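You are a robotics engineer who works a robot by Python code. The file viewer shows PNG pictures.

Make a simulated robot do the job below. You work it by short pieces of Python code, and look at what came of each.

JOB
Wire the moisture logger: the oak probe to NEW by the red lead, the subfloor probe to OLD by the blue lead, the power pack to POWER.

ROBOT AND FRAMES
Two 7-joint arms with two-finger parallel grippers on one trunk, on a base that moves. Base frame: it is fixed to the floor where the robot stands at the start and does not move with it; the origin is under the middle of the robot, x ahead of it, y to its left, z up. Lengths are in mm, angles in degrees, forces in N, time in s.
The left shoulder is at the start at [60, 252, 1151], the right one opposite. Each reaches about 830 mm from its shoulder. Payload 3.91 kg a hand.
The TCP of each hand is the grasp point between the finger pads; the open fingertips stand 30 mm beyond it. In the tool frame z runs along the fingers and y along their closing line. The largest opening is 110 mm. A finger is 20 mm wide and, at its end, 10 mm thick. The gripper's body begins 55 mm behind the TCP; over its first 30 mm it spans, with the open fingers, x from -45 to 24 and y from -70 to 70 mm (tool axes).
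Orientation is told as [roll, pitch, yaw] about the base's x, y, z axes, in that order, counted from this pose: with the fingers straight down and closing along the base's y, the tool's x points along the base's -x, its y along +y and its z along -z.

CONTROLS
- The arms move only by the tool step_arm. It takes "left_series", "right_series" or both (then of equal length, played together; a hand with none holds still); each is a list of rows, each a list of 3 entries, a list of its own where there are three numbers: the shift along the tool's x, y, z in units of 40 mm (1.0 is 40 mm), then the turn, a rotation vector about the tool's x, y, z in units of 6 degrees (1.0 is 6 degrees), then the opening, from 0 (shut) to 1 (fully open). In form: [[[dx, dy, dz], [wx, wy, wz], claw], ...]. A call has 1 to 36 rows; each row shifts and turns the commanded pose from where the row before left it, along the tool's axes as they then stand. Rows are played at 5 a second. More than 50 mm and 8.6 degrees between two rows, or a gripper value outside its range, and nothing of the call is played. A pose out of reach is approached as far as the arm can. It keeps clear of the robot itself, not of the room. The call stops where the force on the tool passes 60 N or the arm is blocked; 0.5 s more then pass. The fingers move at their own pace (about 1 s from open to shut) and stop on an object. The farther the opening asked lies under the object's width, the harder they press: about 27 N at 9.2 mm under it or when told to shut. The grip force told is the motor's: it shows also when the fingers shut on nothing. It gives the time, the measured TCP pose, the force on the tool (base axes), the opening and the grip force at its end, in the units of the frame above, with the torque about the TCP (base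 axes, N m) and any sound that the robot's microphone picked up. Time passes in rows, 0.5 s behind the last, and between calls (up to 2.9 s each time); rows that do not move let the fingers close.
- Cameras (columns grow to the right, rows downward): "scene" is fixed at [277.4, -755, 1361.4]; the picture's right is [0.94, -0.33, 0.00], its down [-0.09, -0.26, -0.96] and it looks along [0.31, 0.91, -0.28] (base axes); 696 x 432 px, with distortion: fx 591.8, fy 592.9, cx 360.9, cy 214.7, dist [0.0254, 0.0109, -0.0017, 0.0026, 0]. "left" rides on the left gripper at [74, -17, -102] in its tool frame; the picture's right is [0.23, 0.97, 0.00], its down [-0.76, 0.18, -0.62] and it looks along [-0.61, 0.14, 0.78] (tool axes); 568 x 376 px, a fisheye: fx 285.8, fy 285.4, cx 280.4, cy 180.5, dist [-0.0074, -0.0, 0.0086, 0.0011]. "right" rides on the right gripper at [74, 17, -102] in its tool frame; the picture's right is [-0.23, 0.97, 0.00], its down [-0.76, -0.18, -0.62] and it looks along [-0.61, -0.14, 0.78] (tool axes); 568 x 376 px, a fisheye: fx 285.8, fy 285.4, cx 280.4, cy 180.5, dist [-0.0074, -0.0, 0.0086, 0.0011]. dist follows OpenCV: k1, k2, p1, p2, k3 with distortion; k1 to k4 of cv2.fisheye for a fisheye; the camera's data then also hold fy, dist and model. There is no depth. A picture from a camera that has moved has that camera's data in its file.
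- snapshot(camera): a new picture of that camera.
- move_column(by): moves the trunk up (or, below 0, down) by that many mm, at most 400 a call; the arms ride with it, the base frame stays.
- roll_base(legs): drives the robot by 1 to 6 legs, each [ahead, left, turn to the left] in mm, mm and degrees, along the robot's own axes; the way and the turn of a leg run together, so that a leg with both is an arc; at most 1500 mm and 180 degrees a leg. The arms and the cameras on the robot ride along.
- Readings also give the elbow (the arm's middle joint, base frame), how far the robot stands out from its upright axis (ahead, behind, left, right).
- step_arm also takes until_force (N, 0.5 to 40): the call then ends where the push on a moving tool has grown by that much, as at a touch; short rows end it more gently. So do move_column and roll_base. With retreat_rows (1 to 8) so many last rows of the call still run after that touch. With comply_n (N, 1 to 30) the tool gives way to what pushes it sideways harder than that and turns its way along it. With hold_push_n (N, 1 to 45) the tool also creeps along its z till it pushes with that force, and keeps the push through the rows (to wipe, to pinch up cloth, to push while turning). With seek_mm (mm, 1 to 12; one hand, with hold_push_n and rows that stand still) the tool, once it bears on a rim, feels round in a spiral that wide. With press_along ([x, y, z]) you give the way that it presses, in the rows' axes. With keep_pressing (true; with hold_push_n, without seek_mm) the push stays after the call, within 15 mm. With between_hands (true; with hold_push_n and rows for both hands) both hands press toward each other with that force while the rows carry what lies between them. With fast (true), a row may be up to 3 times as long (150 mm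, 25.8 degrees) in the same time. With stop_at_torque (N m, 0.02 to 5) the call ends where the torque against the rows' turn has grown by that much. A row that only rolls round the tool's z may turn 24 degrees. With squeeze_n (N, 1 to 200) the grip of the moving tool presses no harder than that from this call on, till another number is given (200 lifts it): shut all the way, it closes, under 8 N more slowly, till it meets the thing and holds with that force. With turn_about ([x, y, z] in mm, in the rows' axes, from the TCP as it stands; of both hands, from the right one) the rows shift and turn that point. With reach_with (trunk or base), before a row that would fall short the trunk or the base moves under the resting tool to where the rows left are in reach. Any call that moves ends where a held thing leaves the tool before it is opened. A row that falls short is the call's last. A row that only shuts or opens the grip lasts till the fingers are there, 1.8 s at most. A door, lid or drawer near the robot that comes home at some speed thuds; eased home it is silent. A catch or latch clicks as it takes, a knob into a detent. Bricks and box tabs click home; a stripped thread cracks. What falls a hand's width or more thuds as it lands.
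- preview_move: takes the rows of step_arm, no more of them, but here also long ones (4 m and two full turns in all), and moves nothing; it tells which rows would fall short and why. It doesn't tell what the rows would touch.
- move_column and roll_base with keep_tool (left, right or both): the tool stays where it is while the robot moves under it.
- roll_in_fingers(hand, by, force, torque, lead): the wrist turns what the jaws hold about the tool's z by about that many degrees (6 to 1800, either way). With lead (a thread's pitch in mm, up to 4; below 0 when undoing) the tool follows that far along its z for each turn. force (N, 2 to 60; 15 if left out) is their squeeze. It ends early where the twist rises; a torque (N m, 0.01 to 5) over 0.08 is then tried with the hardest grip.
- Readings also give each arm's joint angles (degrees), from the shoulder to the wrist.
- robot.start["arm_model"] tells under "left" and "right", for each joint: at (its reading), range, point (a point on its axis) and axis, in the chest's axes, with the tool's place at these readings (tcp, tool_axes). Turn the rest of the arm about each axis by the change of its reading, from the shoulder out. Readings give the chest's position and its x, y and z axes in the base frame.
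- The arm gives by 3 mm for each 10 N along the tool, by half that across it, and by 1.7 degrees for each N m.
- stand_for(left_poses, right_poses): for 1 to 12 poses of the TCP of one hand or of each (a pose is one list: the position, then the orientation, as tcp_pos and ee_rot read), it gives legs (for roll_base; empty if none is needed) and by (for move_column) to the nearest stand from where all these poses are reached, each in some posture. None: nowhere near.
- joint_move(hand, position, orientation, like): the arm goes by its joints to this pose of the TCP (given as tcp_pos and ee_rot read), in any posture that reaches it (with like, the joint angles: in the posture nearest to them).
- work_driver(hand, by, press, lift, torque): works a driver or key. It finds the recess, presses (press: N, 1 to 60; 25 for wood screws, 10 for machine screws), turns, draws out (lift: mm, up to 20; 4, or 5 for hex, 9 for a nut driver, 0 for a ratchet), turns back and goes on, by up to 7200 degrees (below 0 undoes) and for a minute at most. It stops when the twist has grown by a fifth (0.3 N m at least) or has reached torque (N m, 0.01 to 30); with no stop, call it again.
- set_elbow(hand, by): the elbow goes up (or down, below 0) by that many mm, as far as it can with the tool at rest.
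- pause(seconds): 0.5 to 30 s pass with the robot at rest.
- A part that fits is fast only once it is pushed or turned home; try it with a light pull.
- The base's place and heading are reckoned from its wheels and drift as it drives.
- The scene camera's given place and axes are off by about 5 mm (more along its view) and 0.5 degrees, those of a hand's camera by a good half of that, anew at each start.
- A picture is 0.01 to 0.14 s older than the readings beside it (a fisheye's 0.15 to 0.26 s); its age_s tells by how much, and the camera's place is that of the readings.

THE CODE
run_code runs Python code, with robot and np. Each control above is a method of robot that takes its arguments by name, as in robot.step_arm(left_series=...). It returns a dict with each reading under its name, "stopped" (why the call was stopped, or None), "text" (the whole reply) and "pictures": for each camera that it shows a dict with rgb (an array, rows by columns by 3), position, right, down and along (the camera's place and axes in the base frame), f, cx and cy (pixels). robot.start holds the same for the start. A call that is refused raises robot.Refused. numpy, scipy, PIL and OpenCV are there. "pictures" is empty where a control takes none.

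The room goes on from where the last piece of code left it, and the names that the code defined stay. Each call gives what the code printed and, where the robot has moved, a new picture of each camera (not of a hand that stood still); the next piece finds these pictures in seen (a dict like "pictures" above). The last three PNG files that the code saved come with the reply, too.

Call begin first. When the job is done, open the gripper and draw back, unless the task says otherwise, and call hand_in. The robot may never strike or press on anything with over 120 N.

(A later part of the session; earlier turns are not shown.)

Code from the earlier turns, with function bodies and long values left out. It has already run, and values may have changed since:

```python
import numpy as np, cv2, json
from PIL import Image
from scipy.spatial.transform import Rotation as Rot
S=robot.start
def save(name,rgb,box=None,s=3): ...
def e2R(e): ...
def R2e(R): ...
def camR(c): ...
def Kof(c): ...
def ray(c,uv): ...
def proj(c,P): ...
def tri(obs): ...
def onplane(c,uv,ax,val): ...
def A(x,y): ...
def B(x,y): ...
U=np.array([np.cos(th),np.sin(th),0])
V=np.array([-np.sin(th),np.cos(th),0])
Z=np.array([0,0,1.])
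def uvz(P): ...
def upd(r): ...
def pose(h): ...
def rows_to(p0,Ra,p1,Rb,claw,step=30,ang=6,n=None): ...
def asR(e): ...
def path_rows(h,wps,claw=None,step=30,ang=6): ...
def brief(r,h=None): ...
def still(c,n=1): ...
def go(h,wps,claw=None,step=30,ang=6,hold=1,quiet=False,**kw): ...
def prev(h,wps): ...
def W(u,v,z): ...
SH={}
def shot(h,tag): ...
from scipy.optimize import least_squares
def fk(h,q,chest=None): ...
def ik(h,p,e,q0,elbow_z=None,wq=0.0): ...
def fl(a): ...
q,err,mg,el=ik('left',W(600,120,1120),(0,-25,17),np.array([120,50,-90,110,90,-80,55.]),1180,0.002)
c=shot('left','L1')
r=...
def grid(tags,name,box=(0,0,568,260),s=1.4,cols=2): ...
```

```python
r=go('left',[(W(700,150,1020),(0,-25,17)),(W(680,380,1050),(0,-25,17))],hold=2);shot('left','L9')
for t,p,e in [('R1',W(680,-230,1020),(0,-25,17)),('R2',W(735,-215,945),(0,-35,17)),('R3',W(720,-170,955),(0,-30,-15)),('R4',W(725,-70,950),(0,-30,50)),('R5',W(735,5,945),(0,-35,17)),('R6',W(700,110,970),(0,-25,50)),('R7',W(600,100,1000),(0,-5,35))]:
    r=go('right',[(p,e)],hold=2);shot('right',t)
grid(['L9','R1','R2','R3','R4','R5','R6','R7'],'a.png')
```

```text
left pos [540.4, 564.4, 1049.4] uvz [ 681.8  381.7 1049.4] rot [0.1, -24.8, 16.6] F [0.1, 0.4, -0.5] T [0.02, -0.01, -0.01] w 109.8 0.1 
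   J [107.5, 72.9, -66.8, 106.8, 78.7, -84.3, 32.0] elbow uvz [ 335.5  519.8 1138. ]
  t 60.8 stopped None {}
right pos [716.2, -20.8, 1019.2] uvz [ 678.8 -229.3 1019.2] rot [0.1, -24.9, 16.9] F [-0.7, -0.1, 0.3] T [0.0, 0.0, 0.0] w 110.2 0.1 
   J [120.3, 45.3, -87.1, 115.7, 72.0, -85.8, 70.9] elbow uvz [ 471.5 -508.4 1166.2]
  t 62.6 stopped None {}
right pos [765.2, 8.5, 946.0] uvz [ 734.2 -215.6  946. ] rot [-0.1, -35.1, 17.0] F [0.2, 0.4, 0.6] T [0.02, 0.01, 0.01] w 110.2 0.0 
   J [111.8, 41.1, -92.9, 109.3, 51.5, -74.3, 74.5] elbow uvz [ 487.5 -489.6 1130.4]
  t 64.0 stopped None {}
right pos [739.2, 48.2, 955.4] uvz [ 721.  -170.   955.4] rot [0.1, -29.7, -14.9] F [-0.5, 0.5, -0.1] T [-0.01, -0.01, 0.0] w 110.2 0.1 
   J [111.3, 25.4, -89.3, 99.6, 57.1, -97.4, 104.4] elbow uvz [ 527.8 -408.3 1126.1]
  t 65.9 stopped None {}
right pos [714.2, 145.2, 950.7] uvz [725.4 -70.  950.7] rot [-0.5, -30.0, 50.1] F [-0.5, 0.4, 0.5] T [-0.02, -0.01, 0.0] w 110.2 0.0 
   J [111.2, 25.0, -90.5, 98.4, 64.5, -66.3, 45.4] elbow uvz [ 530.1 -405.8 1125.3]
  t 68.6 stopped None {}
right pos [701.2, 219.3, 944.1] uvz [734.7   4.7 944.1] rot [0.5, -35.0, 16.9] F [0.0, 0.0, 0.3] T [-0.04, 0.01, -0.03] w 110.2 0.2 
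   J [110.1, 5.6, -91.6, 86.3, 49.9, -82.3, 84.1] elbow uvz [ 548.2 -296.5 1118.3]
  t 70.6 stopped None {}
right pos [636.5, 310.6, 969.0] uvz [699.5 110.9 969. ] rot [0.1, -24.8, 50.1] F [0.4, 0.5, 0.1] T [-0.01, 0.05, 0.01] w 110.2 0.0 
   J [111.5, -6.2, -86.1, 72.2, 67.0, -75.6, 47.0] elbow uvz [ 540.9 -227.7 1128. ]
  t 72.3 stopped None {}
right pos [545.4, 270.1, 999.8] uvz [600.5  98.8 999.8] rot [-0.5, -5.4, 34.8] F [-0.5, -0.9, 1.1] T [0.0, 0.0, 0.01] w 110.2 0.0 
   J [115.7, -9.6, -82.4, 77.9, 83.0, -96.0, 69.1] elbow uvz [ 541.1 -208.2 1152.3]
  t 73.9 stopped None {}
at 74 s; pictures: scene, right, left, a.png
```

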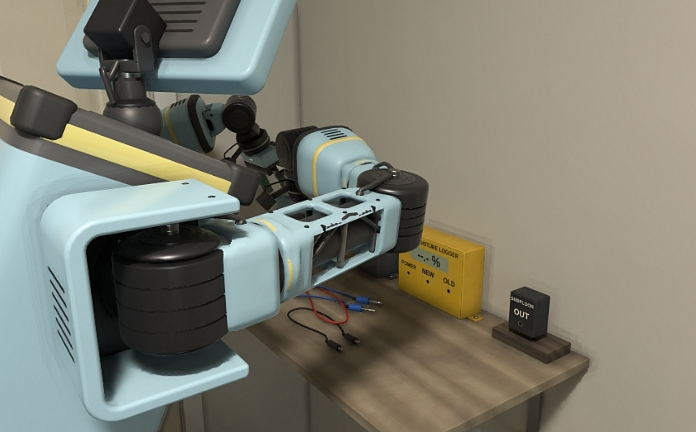

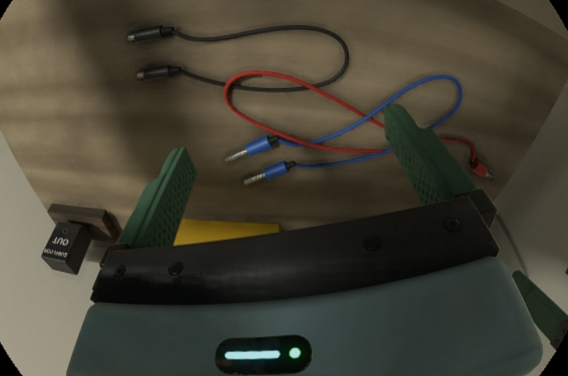

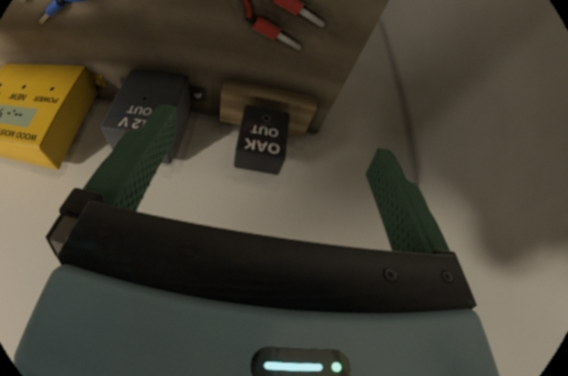

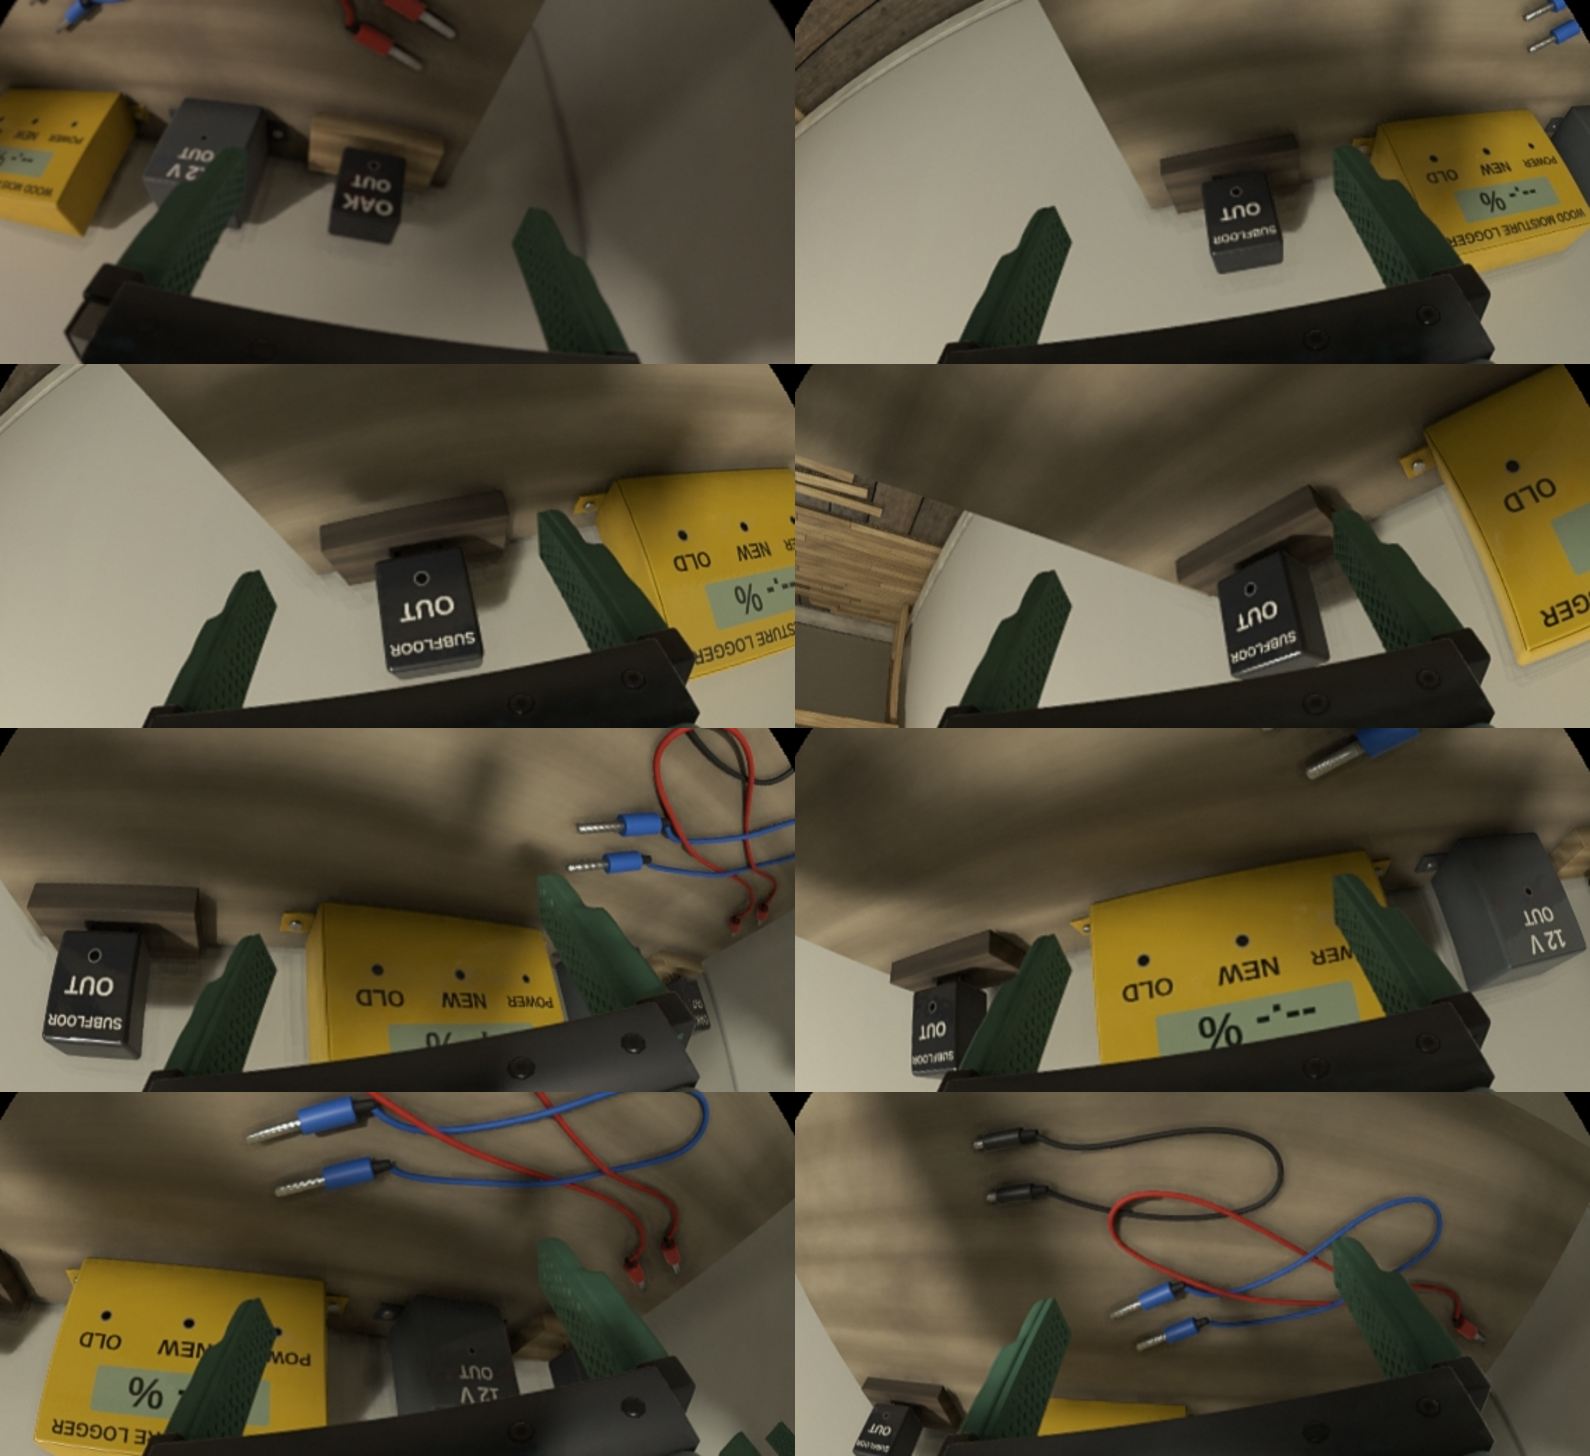

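```python
raw={'L2':((0,0),{'OAK':(387,236),'PP':(161,196),'POWER':(12,171)}),
'L3':((795,0),{'PP':(954,129),'OAK':(1155,236)}),
'L4':((0,364),{'OLD':(18,523),'NEW':(74,531),'POWER':(145,541),'PP':(382,581)}),
'L5':((795,364),{'NEW':(1008,633),'POWER':(1058,630),'PP':(1244,616),'OAK':(1472,599)}),
'L6':((0,728),{'SUB':(51,891),'OLD':(280,929),'NEW':(381,947),'POWER':(477,967),'PP':(651,1004)}),
'L7':((795,728),{'OLD':(1200,964),'NEW':(1301,961),'POWER':(1403,960)}),
'L8':((0,1092),{'OLD':(171,1231),'NEW':(267,1272),'POWER':(353,1309),'PP':(500,1374)}),
'L9':((0,0),{'NEW':(35,121),'POWER':(74,124),'PP':(204,138),'OAK':(373,165)}),
'R1':((795,0),{'SUB':(1236,191),'OLD':(1434,159),'NEW':(1486,151),'POWER':(1531,145)}),
'R2':((0,364),{'SUB':(421,578),'OLD':(682,535),'NEW':(744,526)}),
'R3':((795,364),{'SUB':(1250,589),'OLD':(1512,466)}),
'R4':((0,728),{'SUB':(94,955),'OLD':(377,970),'NEW':(460,974),'POWER':(526,978)}),
'R5':((795,728),{'SUB':(933,1007),'OLD':(1143,960),'NEW':(1242,940),'PP':(1529,891)}),
'R6':((0,1092),{'OLD':(106,1315),'NEW':(188,1323),'PP':(472,1350)})}
def refine(c,uv,sig=1.6,rad=2.0):
    g=c['rgb'].astype(np.float32).mean(2)
    d=cv2.GaussianBlur(g,(0,0),sig)-cv2.GaussianBlur(g,(0,0),sig*1.6)
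    xs=np.arange(-rad,rad+.01,.05,dtype=np.float32);X,Y=np.meshgrid(xs+np.float32(uv[0]),xs+np.float32(uv[1]))
    from scipy.ndimage import map_coordinates
    v=map_coordinates(d,[Y,X],order=3);i=np.unravel_index(v.argmin(),v.shape);return np.array([X[i],Y[i]],float)
OBS=[]
for t,(o,d) in raw.items():
    for n,p in d.items():
        uv=(np.array(p)-o+.5)/1.4-.5;u2=refine(SH[t],uv)
        OBS.append((t,n,u2))
        if np.abs(u2-uv).max()>1.2: print('moved',t,n,u2-uv)
NOM={}
for h,t in [('left','L2'),('right','R2')]:
    ms=[(c['tR'].T@(c['position']-c['tp']),c['tR'].T@camR(c)) for c in SH.values() if c['hand']==h]
    print(h,np.array([m[0] for m in ms]).std(0),np.mean([m[0] for m in ms],0))
    NOM[h]=(np.mean([m[0] for m in ms],0),Rot.from_matrix([m[1] for m in ms]).mean().as_matrix())
CAL={'left':np.zeros(6),'right':np.zeros(6)}
def cc(c,cal=None,dp=None):
    h=c['hand'];x=CAL[h] if cal is None else cal
    d=dict(c);Rc=camR(c);Rn=Rc@Rot.from_rotvec(np.radians(x[3:6])).as_matrix();pos=c['position']+Rc@x[:3]
    if dp is not None: pos=pos+dp[:3];Rn=Rot.from_rotvec(np.radians(dp[3:])).as_matrix()@Rn
    d['position']=pos;d['right'],d['down'],d['along']=Rn.T;return d
def bundle(OBS,sp=0.4,sr=0.08):
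    names=sorted({o[1] for o in OBS});tags=sorted({o[0] for o in OBS})
    P0=np.array([tri([(SH[t],uv) for t,n,uv in OBS if n==m])[0] for m in names])
    def un(x): return {'left':x[:6],'right':x[6:12]},x[12:12+3*len(names)].reshape(-1,3),x[12+3*len(names):].reshape(-1,6)
    def f(x):
        cal,P,D=un(x);cs={t:cc(SH[t],cal[SH[t]['hand']],D[i]) for i,t in enumerate(tags)}
        res=[(proj(cs[t],P[names.index(n)])-uv)/0.25 for t,n,uv in OBS]
        return np.concatenate(res+[cal[h]/np.array([3,3,3,.5,.5,.5]) for h in cal]+[(D/np.array([sp]*3+[sr]*3)).ravel()])
    s=least_squares(f,np.r_[np.zeros(12),P0.ravel(),np.zeros(6*len(tags))])
    cal,P,D=un(s.x);cov=np.linalg.inv(s.jac.T@s.jac);sd=np.sqrt(np.diag(cov))
    print('cost',2*s.cost,'n',2*len(OBS),'rms px',np.sqrt(np.mean(s.fun[:2*len(OBS)]**2))*.25)
    with np.printoptions(precision=2):
        print(cal,sd[:12])
        for i,n in enumerate(names): print(n,uvz(P[i]),sd[12+3*i:15+3*i])
        print(np.abs(D).max(0))
    return cal,dict(zip(names,P))
cal,SK=bundle(OBS)
```

```text
moved R3 OLD [-1.8 -0.9]
moved R5 NEW [-1.4  0.3]
left [0.7 0.8 0.8] [  73.   -16.6 -103.4]
right [1.2 0.5 0.5] [  73.8   16.6 -102.2]
cost 112.46114207484881 n 98 rms px 0.16669635427440377
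{'left': array([ 0.97, -6.86, -1.13, -0.43,  0.01,  0.08]), 'right': array([-1.95, -2.32, -3.49,  0.24, -0.25, -0.01])} [0.57 1.55 0.73 0.11 0.09 0.07 0.59 1.58 0.79 0.13 0.11 0.07]
NEW [828.29  21.93 897.58] [0.54 0.56 1.65]
OAK [828.45 381.69 897.97] [0.83 0.62 1.73]
OLD [828.68 -38.19 897.22] [0.56 0.54 1.66]
POWER [828.23  81.71 897.63] [0.51 0.57 1.65]
PP [828.   231.74 897.87] [0.56 0.54 1.68]
SUB [ 829.63 -213.98  896.66] [0.85 0.55 1.71]
[0.58 0.66 0.69 0.13 0.13 0.11]
at 74 s; pictures: none, as the robot has not moved
```

```python
for h in ['left','right']:
    c=S['pictures'][h];p=np.array(S[h+'_tcp_pos']);R=e2R(S[h+'_ee_rot'])
    print(h,R.T@(c['position']-p));
    with np.printoptions(precision=4): print((R.T@camR(c)).T,'\n',NOM[h][1].T)
print(r['pictures'].keys())
c=r['pictures']['right'];p,R=pose('right');print(R.T@(c['position']-p), c['position'], SH['R7']['position'], seen['right']['position'])
from PIL import ImageDraw
def overlay(c,name,polys,box=None,s=4,ret=False):
    im=Image.fromarray(c['rgb'].astype(np.uint8));box=box or (0,0,im.width,im.height)
    box=tuple(int(round(b)) for b in box)
    im=im.crop(box);im=im.resize((int(im.width*s),int(im.height*s)),Image.BICUBIC);d=ImageDraw.Draw(im)
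    for uv,col in polys:
        q=(np.array(uv).reshape(-1,2)-box[:2]+.5)*s
        if len(q)==1: x,y=q[0];d.line([x-6,y,x+6,y],fill=col);d.line([x,y-6,x,y+6],fill=col)
        else: d.line([tuple(x) for x in q],fill=col)
    if ret: return im
    im.save(name)
def toolcam(h,rgb,cal=None):
    c=dict(SH['L2' if h=='left' else 'R2']);c['position']=np.array([74,-17. if h=='left' else 17.,-102]);c['right'],c['down'],c['along']=NOM[h][1].T;c['rgb']=rgb
    return cc(c,cal)
for h,t,n in [('left','L6','a.png'),('right','R2','b.png')]:
    polys=[]
    for x,col in [(np.zeros(6),'red'),(cal[h],'cyan')]:
        c=toolcam(h,SH[t]['rgb'],x)
        for sg in (-1,1):
            polys.append((proj(c,[[10,55*sg,-20],[10,55*sg,30],[-10,55*sg,30],[-10,55*sg,-20]]),col))
            polys.append((proj(c,[[10,55*sg,30],[10,65*sg,30],[10,65*sg,10]]),col))
    overlay(c,n,polys,(100,80,460,240),4)
```

```text
left [  73.6  -16.7 -102.1]
[[ 0.2251  0.9743  0.0012]
 [-0.7599  0.1764 -0.6256]
 [-0.6098  0.1399  0.7801]] 
 [[ 0.2268  0.9739  0.0005]
 [-0.7616  0.1776 -0.6232]
 [-0.6071  0.141   0.782 ]]
right [  72.9   15.9 -102.7]
[[-0.2278  0.9737 -0.0006]
 [-0.7598 -0.1781 -0.6252]
 [-0.6089 -0.1419  0.7804]] 
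 [[-0.2278  0.9737 -0.0006]
 [-0.7612 -0.1784 -0.6234]
 [-0.6072 -0.1415  0.7819]]
dict_keys([])
Traceback (most recent call last):
  File "code19", line 7, in <module>
    c=r['pictures']['right'];p,R=pose('right');print(R.T@(c['position']-p), c['position'], SH['R7']['position'], seen['right']['position'])
      ~~~~~~~~~~~~~^^^^^^^^^
KeyError: 'right'
at 74 s; pictures: none, as the robot has not moved
```

```python
print(SH['R7']['position'], seen['right']['position'], robot.snapshot(camera='right')['pictures']['right']['position'])
r=upd(robot.pause(seconds=0.5));brief(r,'right');print(robot.snapshot(camera='right')['pictures']['right']['position'])
r=upd(robot.pause(seconds=0.5));brief(r,'right');print(robot.snapshot(camera='right')['pictures']['right']['position'])
from PIL import ImageDraw
def overlay(c,name,polys,box=None,s=4,ret=False):
    im=Image.fromarray(c['rgb'].astype(np.uint8));box=box or (0,0,im.width,im.height)
    box=tuple(int(round(b)) for b in box)
    im=im.crop(box);im=im.resize((int(im.width*s),int(im.height*s)),Image.BICUBIC);d=ImageDraw.Draw(im)
    for uv,col in polys:
        q=(np.array(uv).reshape(-1,2)-box[:2]+.5)*s
        if len(q)==1: x,y=q[0];d.line([x-6,y,x+6,y],fill=col);d.line([x,y-6,x,y+6],fill=col)
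        else: d.line([tuple(x) for x in q],fill=col)
    if ret: return im
    im.save(name)
def toolcam(h,rgb,cal=None):
    c=dict(SH['L2' if h=='left' else 'R2']);c['position']=np.array([74,-17. if h=='left' else 17.,-102]);c['right'],c['down'],c['along']=NOM[h][1].T;c['rgb']=rgb
    return cc(c,cal)
for h,t,n in [('left','L6','a.png'),('right','R2','b.png')]:
    polys=[]
    for x,col in [(np.zeros(6),'red'),(cal[h],'cyan')]:
        c=toolcam(h,SH[t]['rgb'],x)
        for sg in (-1,1):
            polys.append((proj(c,[[10,55*sg,-20],[10,55*sg,30],[-10,55*sg,30],[-10,55*sg,-20]]),col))
            polys.append((proj(c,[[10,55*sg,30],[10,65*sg,30],[10,65*sg,10]]),col))
    overlay(c,n,polys,(100,80,460,240),4)
```

```text
[ 466.1  237.5 1095. ] [ 466.1  237.5 1095. ] [ 466.1  237.5 1095. ]
right pos [545.3, 270.3, 999.7] uvz [600.5  99.1 999.7] rot [-0.5, -5.2, 34.8] F [-0.3, 0.5, 0.4] T [0.01, -0.01, 0.0] w 110.2 0.1 
   J [115.6, -9.6, -82.3, 77.8, 83.0, -96.0, 69.0] elbow uvz [ 541.1 -208.2 1152.3]
  t 74.4 stopped None {}
[ 466.1  237.6 1094.9]
right pos [545.3, 270.3, 999.7] uvz [600.5  99.1 999.7] rot [-0.5, -5.2, 34.8] F [0.6, -0.5, 0.4] T [-0.02, -0.03, -0.01] w 110.2 0.0 
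   J [115.6, -9.6, -82.3, 77.8, 83.0, -96.0, 69.0] elbow uvz [ 541.1 -208.2 1152.3]
  t 74.9 stopped None {}
[ 466.1  237.6 1094.9]
at 75 s; pictures: scene, a.png, b.png
```

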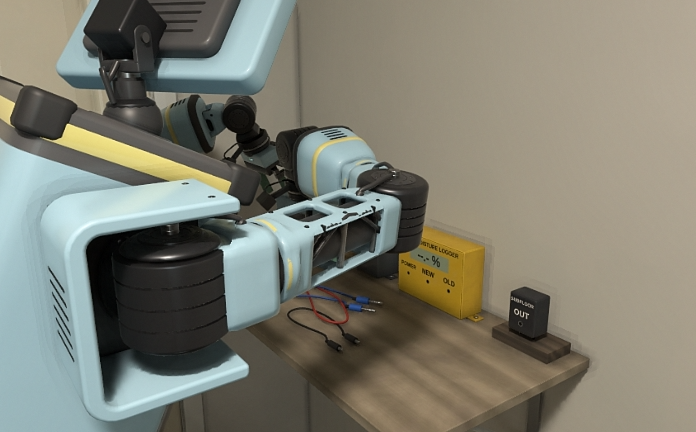

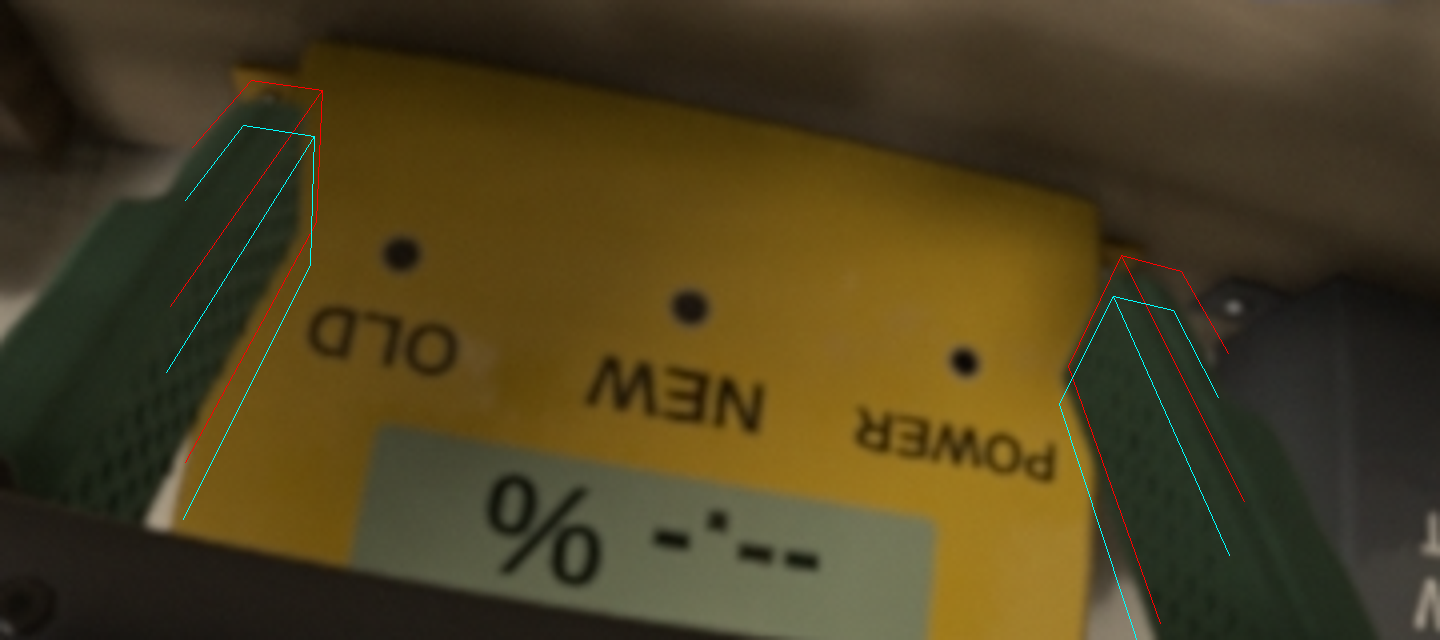

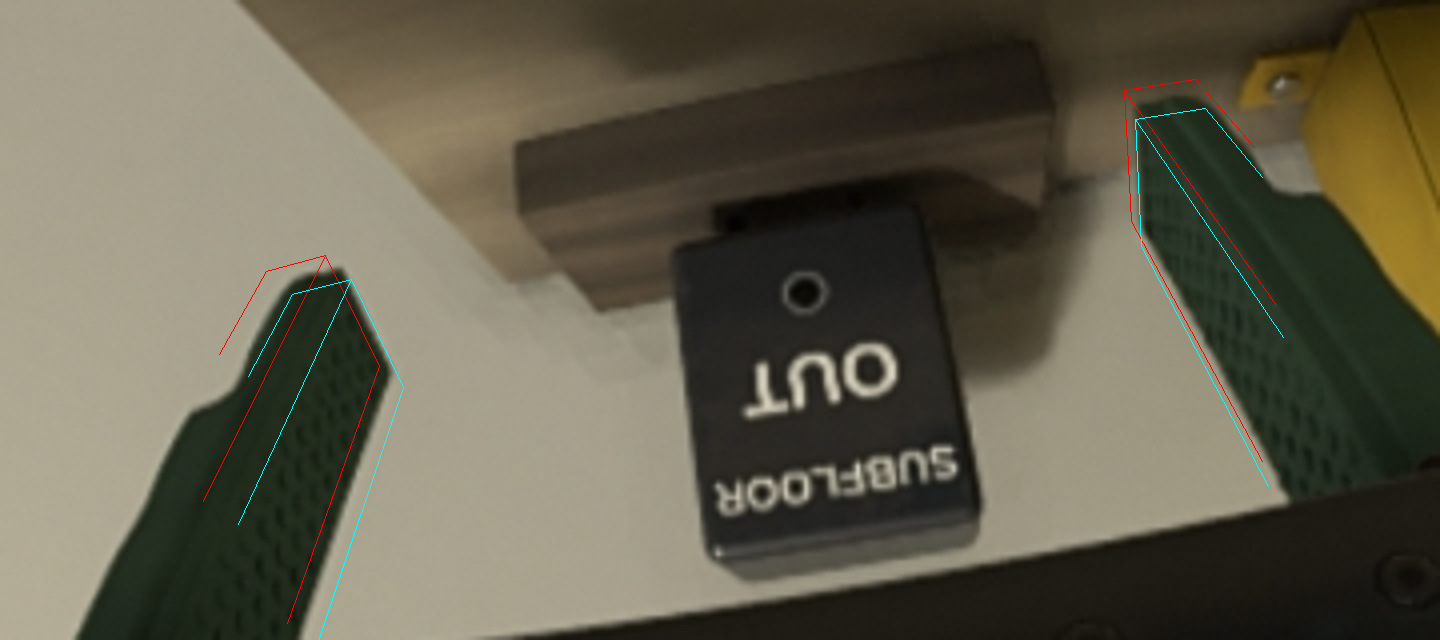

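```python
def F4(x,y): return np.array([100+x/4-.5,80+y/4-.5])
FO={'left':[([10,-55,30],F4(305,103)),([-10,-55,30],F4(298,232)),([10,55,30],F4(1113,272)),([-10,55,30],F4(1065,372))],
    'right':[([10,55,30],F4(1137,105)),([-10,55,30],F4(1142,235)),([10,-55,30],F4(343,268)),([-10,-55,30],F4(391,372))]}
NP={'left':np.array([74,-17.,-102]),'right':np.array([74,17.,-102])}
for t,c in SH.items():
    h=c['hand']
    with np.printoptions(precision=2): print(t,uvz(c['position']-(c['tp']+c['tR']@NP[h])),np.degrees(Rot.from_matrix(camR(c)@(c['tR']@NOM[h][1]).T).as_rotvec()))
def mix(c,w):
    h=c['hand'];d=dict(c);d['position']=c['position']*(1-w)+w*(c['tp']+c['tR']@NP[h])
    Rm=Rot.from_matrix([camR(c),c['tR']@NOM[h][1]]).mean(weights=[1-w,w]).as_matrix();d['right'],d['down'],d['along']=Rm.T;return d
def bundle(OBS,sp=0.6,sr=0.1,w=0):
    names=sorted({o[1] for o in OBS});tags=sorted({o[0] for o in OBS});CS={t:mix(SH[t],w) for t in tags}
    P0=np.array([tri([(SH[t],uv) for t,n,uv in OBS if n==m])[0] for m in names])
    def un(x): return {'left':x[:6],'right':x[6:12]},x[12:12+3*len(names)].reshape(-1,3),x[12+3*len(names):].reshape(-1,6)
    def f(x):
        cal,P,D=un(x);cs={t:cc(CS[t],cal[SH[t]['hand']],D[i]) for i,t in enumerate(tags)}
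        res=[(proj(cs[t],P[names.index(n)])-uv)/0.25 for t,n,uv in OBS]
        for h in cal:
            c=toolcam(h,None,cal[h]);res+=[(proj(c,p)-uv)/1.0 for p,uv in FO[h]]
        return np.concatenate(res+[cal[h]/np.array([2,2,2,.3,.3,.3]) for h in cal]+[(D/np.array([sp]*3+[sr]*3)).ravel()])
    s=least_squares(f,np.r_[np.zeros(12),P0.ravel(),np.zeros(6*len(tags))])
    cal,P,D=un(s.x);cov=np.linalg.inv(s.jac.T@s.jac);sd=np.sqrt(np.diag(cov))
    print('cost',2*s.cost,'n',2*len(OBS),'rms px',np.sqrt(np.mean(s.fun[:2*len(OBS)]**2))*.25)
    with np.printoptions(precision=2):
        print(cal)
        for i,n in enumerate(names): print(n,uvz(P[i]),sd[12+3*i:15+3*i])
    return cal,dict(zip(names,P)),dict(zip(tags,D))
for w in (1,0.5,0): cal,SK,D=bundle(OBS,w=w)
with np.printoptions(precision=2):
    for t in D: print(t,uvz(D[t][:3]),D[t][3:])
```

```text
L1 [0.83 0.3  3.3 ] [-0.06 -0.02  0.12]
L2 [0.76 1.01 2.59] [ 0.   -0.01  0.05]
L3 [-0.33  1.66  2.12] [ 0.03 -0.07  0.03]
L4 [-0.07 -0.59  0.24] [0.06 0.07 0.11]
L5 [ 0.55 -0.6   1.42] [-0.07  0.05  0.03]
L6 [-1.04 -0.23  0.66] [ 0.01  0.03 -0.14]
L7 [1.24 0.95 1.15] [ 0.05 -0.11 -0.01]
L8 [-0.46  1.01  1.49] [-0.    0.1  -0.11]
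L9 [ 0.69 -0.66  2.07] [ 0.01 -0.02 -0.03]
R1 [ 1.75 -0.84  1.41] [-0.04 -0.02 -0.16]
R2 [ 0.08 -0.74  0.22] [0.01 0.05 0.16]
R3 [-0.03 -0.92 -0.66] [ 0.01 -0.17  0.06]
R4 [-1.23 -0.93 -1.3 ] [0.02 0.06 0.06]
R5 [-0.32 -0.17  0.67] [ 0.07  0.04 -0.05]
R6 [ 1.41 -0.35  0.62] [-0.1  -0.07 -0.03]
R7 [-0.63  0.43  0.77] [-0.09  0.    0.02]
cost 104.23499214601696 n 98 rms px 0.14359117614356023
{'left': array([ 1.59, -2.85, -0.12, -0.38,  0.  ,  0.03]), 'right': array([-1.13, -0.93, -2.54,  0.05, -0.26, -0.06])}
NEW [829.79  22.83 899.3 ] [0.58 0.43 0.44]
OAK [829.88 382.41 899.31] [0.88 0.66 0.69]
OLD [829.97 -37.21 899.12] [0.61 0.42 0.45]
POWER [829.85  82.63 899.23] [0.54 0.45 0.43]
PP [829.52 232.65 899.35] [0.59 0.44 0.48]
SUB [ 831.3 -212.8  898.6] [0.96 0.44 0.6 ]
cost 105.13352877072546 n 98 rms px 0.14724845132441605
{'left': array([ 1.39, -2.81, -0.16, -0.33,  0.04,  0.09]), 'right': array([-1.23, -0.78, -2.67,  0.08, -0.22, -0.02])}
NEW [830.04  22.89 899.5 ] [0.58 0.44 0.44]
OAK [829.77 382.5  900.03] [0.88 0.66 0.69]
OLD [830.34 -37.26 899.2 ] [0.61 0.42 0.45]
POWER [830.    82.72 899.54] [0.54 0.45 0.43]
PP [829.6  232.76 899.84] [0.59 0.44 0.48]
SUB [ 831.52 -213.12  898.59] [0.96 0.44 0.6 ]
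cost 133.376159232818 n 98 rms px 0.15673725017795143
{'left': array([ 1.18, -2.78, -0.21, -0.27,  0.08,  0.14]), 'right': array([-1.33, -0.64, -2.79,  0.11, -0.17,  0.02])}
NEW [830.3   22.94 899.71] [0.58 0.44 0.44]
OAK [829.67 382.59 900.74] [0.88 0.66 0.69]
OLD [830.72 -37.3  899.29] [0.61 0.42 0.45]
POWER [830.15  82.81 899.86] [0.54 0.45 0.43]
PP [829.68 232.87 900.34] [0.59 0.44 0.48]
SUB [ 831.74 -213.44  898.59] [0.96 0.44 0.6 ]
L2 [-0.17 -0.97 -0.88] [-0.02  0.1  -0.11]
L3 [ 0.25 -1.42 -0.11] [-0.04 -0.02 -0.17]
L4 [-0.06  0.28 -0.06] [0.08 0.03 0.02]
L5 [0.11 1.13 0.36] [ 0.01 -0.04  0.18]
L6 [0.6  0.17 0.38] [ 0.02 -0.06  0.04]
L7 [-0.94  0.27 -1.01] [-0.09  0.13  0.06]
L8 [ 0.46 -0.65 -0.58] [ 0.06  0.05 -0.12]
L9 [-0.41  0.24  0.18] [-0.08 -0.    0.03]
R1 [-0.57  0.21  0.21] [-0.01  0.02  0.12]
R2 [ 0.53 -0.22 -0.17] [-0.12 -0.04 -0.  ]
R3 [-0.4   0.59  0.82] [ 0.19 -0.   -0.04]
R4 [ 0.79 -0.42  0.  ] [ 0.06 -0.02 -0.14]
R5 [ 0.37  0.54 -0.05] [-0.01 -0.01 -0.01]
R6 [-0.55  0.23  0.91] [ 0.05 -0.05  0.07]
at 75 s; pictures: none, as the robot has not moved
```

```python
cal,SK,D=bundle(OBS,w=0.5);CAL.update(cal)
def C(t): return cc(mix(SH[t],0.5))
def topview(c,z,u0,u1,v0,v1,s=2.5,step=50,ret=False,name='a.png',gain=1.0):
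    us=np.arange(u1,u0,-1/s);vs=np.arange(v1,v0,-1/s)
    VV,UU=np.meshgrid(vs,us);P=UU.reshape(-1,1)*U+VV.reshape(-1,1)*V+z*Z
    uv=proj(c,P).astype(np.float32).reshape(len(us),len(vs),2)
    a=cv2.remap(c['rgb'].astype(np.uint8),uv[...,0],uv[...,1],cv2.INTER_CUBIC)
    im=Image.fromarray(np.clip(a*gain,0,255).astype(np.uint8));d=ImageDraw.Draw(im,'RGBA')
    for u in np.arange(np.ceil(u0/step)*step,u1,step): y=(u1-u)*s;d.line([0,y,im.width,y],fill=(255,255,255,60));d.text((2,y),'%d'%u,fill='yellow')
    for v in np.arange(np.ceil(v0/step)*step,v1,step): x=(v1-v)*s;d.line([x,0,x,im.height],fill=(255,255,255,60));d.text((x+2,2),'%d'%v,fill='yellow')
    if ret: return im
    im.save(name)
topview(C('L1'),859,500,880,-80,470,name='a.png',gain=1.3);topview(C('R7'),859,500,880,-80,470,name='b.png',gain=1.3)
ims=[topview(C(t),862,640,760,300,440,s=4,step=20,ret=True,gain=1.6) for t in ['L2','L3','L4','L5','L9','R7']]
def tile(ims,name,cols=3):
    a=[np.array(i) for i in ims]
    while len(a)%cols: a.append(a[0]*0)
    Image.fromarray(np.vstack([np.hstack(a[i:i+cols]) for i in range(0,len(a),cols)])).save(name)
tile(ims,'c.png')
```

```text
cost 105.13352877072546 n 98 rms px 0.14724845132441605
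{'left': array([ 1.39, -2.81, -0.16, -0.33,  0.04,  0.09]), 'right': array([-1.23, -0.78, -2.67,  0.08, -0.22, -0.02])}
NEW [830.04  22.89 899.5 ] [0.58 0.44 0.44]
OAK [829.77 382.5  900.03] [0.88 0.66 0.69]
OLD [830.34 -37.26 899.2 ] [0.61 0.42 0.45]
POWER [830.    82.72 899.54] [0.54 0.45 0.43]
PP [829.6  232.76 899.84] [0.59 0.44 0.48]
SUB [ 831.52 -213.12  898.59] [0.96 0.44 0.6 ]
at 75 s; pictures: a.png, b.png, c.png
```

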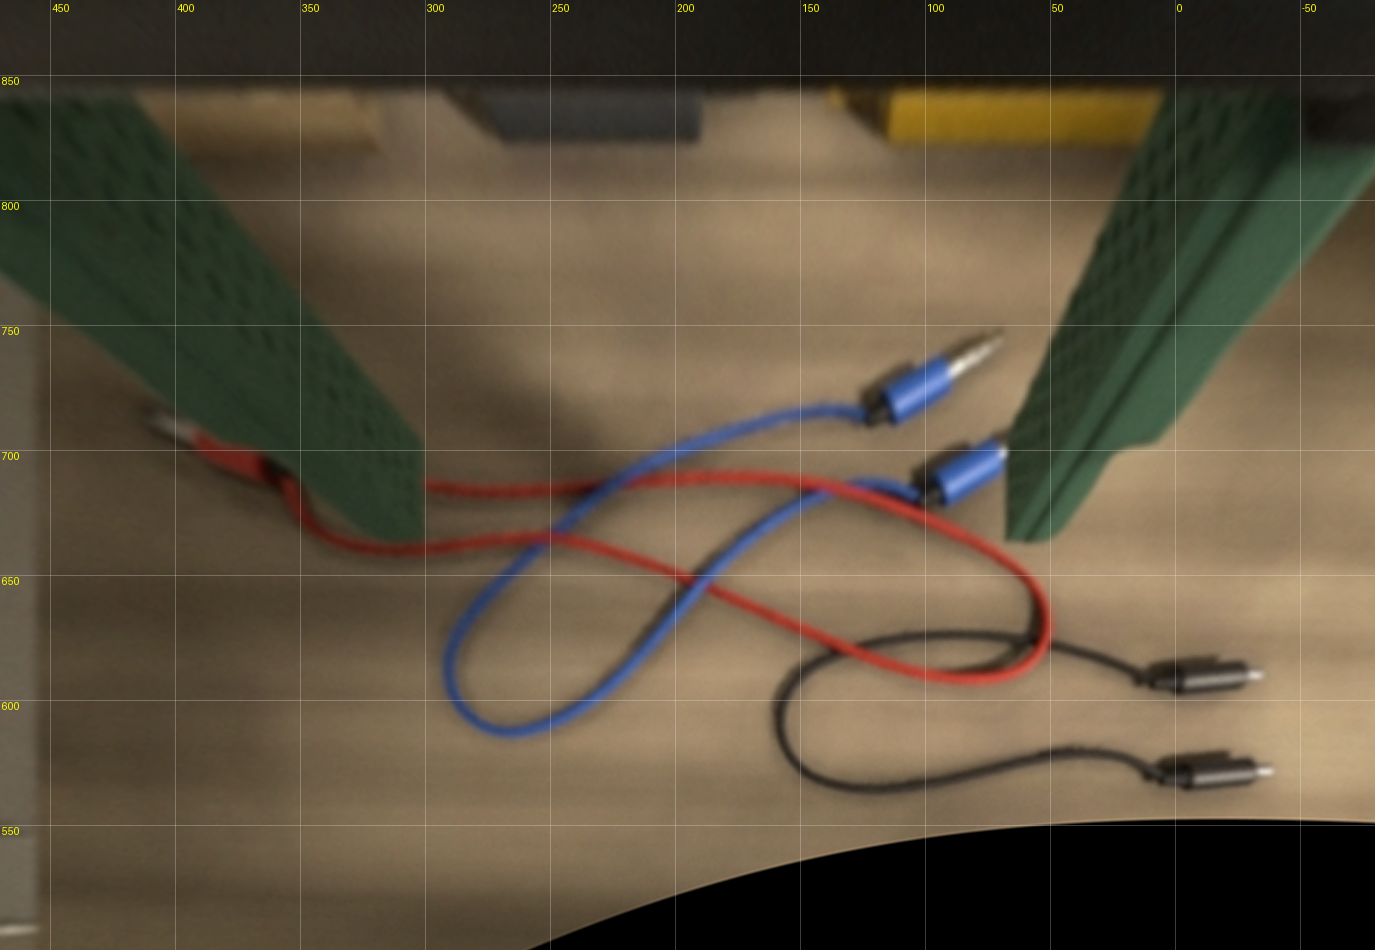

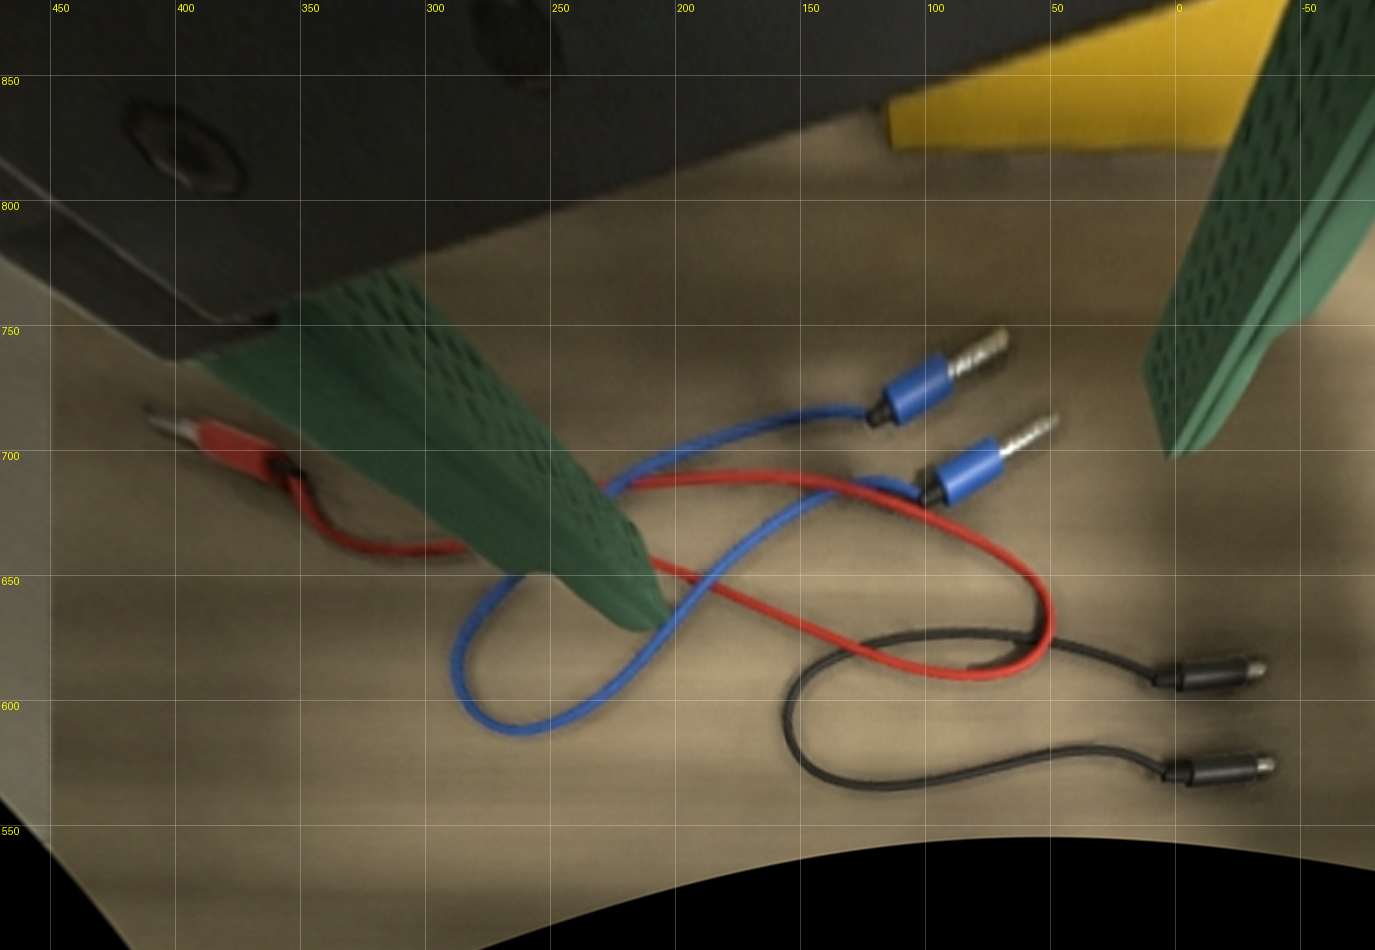

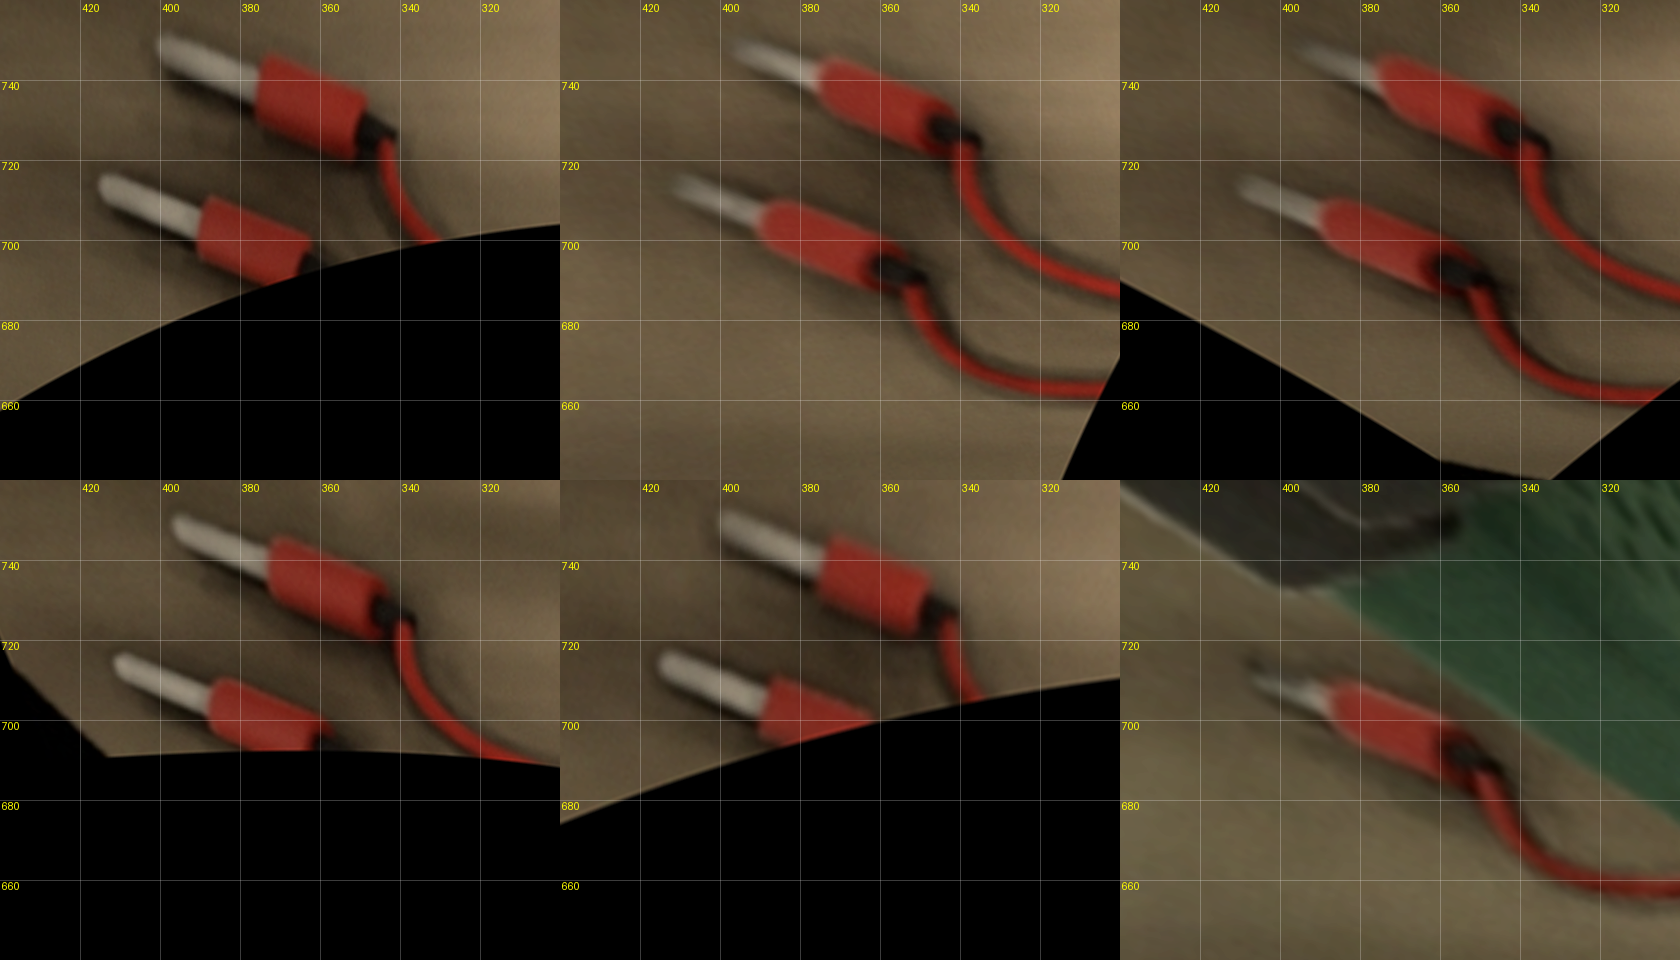

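```python
def cyl_pts(p0,p1,r,n=24):
    a=(p1-p0)/np.linalg.norm(p1-p0);b=np.cross(a,[0.01,0.02,1]);b/=np.linalg.norm(b);c=np.cross(a,b)
    t=np.linspace(0,2*np.pi,n,endpoint=False);ring=r*(np.outer(np.cos(t),b)+np.outer(np.sin(t),c))
    return np.vstack([p0+ring,p1+ring])
def hull(uv):
    h=cv2.convexHull(uv.astype(np.float32))[:,0];return np.vstack([h,h[:1]])
JACK=dict(L=26,r=7,pl=25,pr=3.17);DC=dict(L=26,r=5.5,pl=9.5,pr=2.75)
def dirv(az,el=0): 
    a=np.radians(az);e=np.radians(el);return (np.cos(a)*U+np.sin(a)*V)*np.cos(e)+np.sin(e)*Z
def plug_polys(c,P,d,g,col='cyan'):
    f=P+d*g['L']/2
    return [(hull(proj(c,cyl_pts(P-d*g['L']/2,f,g['r']))),col),(hull(proj(c,cyl_pts(f,f+d*g['pl'],g['pr']))),col)]
def colmask(c,col):
    a=c['rgb'].astype(float)+4;s=a.sum(2)
    if col=='red': return (a[...,0]-a[...,1])/s
    if col=='blue': return (a[...,2]-a[...,0])/s
def show_plug(cs,P,d,g,name,half=45,s=5,cols=3):
    ims=[]
    for c in cs:
        m=proj(c,P+d*10);ims.append(overlay(c,None,plug_polys(c,P,d,g),(round(m[0])-half,round(m[1])-half,round(m[0])+half,round(m[1])+half),s,ret=True))
    tile(ims,name,cols)
# pin tips / front faces read from the 862-plane maps, retriangulated
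def back(t,u,v,z=862): return (C(t),proj(C(t),W(u,v,z)))
def T(ti,x,y): return (760-(y%480)/4,440-(x%560)/4)
P,e=tri([back('L2',*T(0,158,44)),back('L5',*T(0,174,523)),back('L9',*T(0,719,519))]);print('A tip',uvz(P),e)
P,e=tri([back('L2',*T(0,100,184)),back('L5',*T(0,115,662)),back('L9',*T(0,660,662))]);print('B tip',uvz(P),e)
P,e=tri([back('L2',*T(0,387,141)),back('L3',*T(0,964,142)),back('L4',*T(0,1529,148)),back('L5',*T(0,404,622)),back('L9',*T(0,947,618))]);print('A rear',uvz(P),e)
show_plug([C(t) for t in ['L2','L3','L4','L5','L9','R6']],W(735,363.5,859.5),dirv(67),JACK,'a.png')
show_plug([C(t) for t in ['L5','L6','L7','L8','R4','R6']],W(724.5,102.5,859.5),dirv(-58),JACK,'b.png')
```

```text
A tip [755.4 401.7 855.4] [array([-1. , -0.7]), array([0.5, 0. ]), array([0.4, 0.3])]
B tip [718.6 416.7 855.7] [array([-1.1, -0.7]), array([ 0.6, -0.3]), array([0.3, 0.5])]
A rear [727.7 342.4 857.6] [array([-0.6, -1.1]), array([-1.,  0.]), array([-0.8,  0.6]), array([ 2.5, -0.3]), array([-0.4, -0.5])]
at 75 s; pictures: a.png, b.png
```

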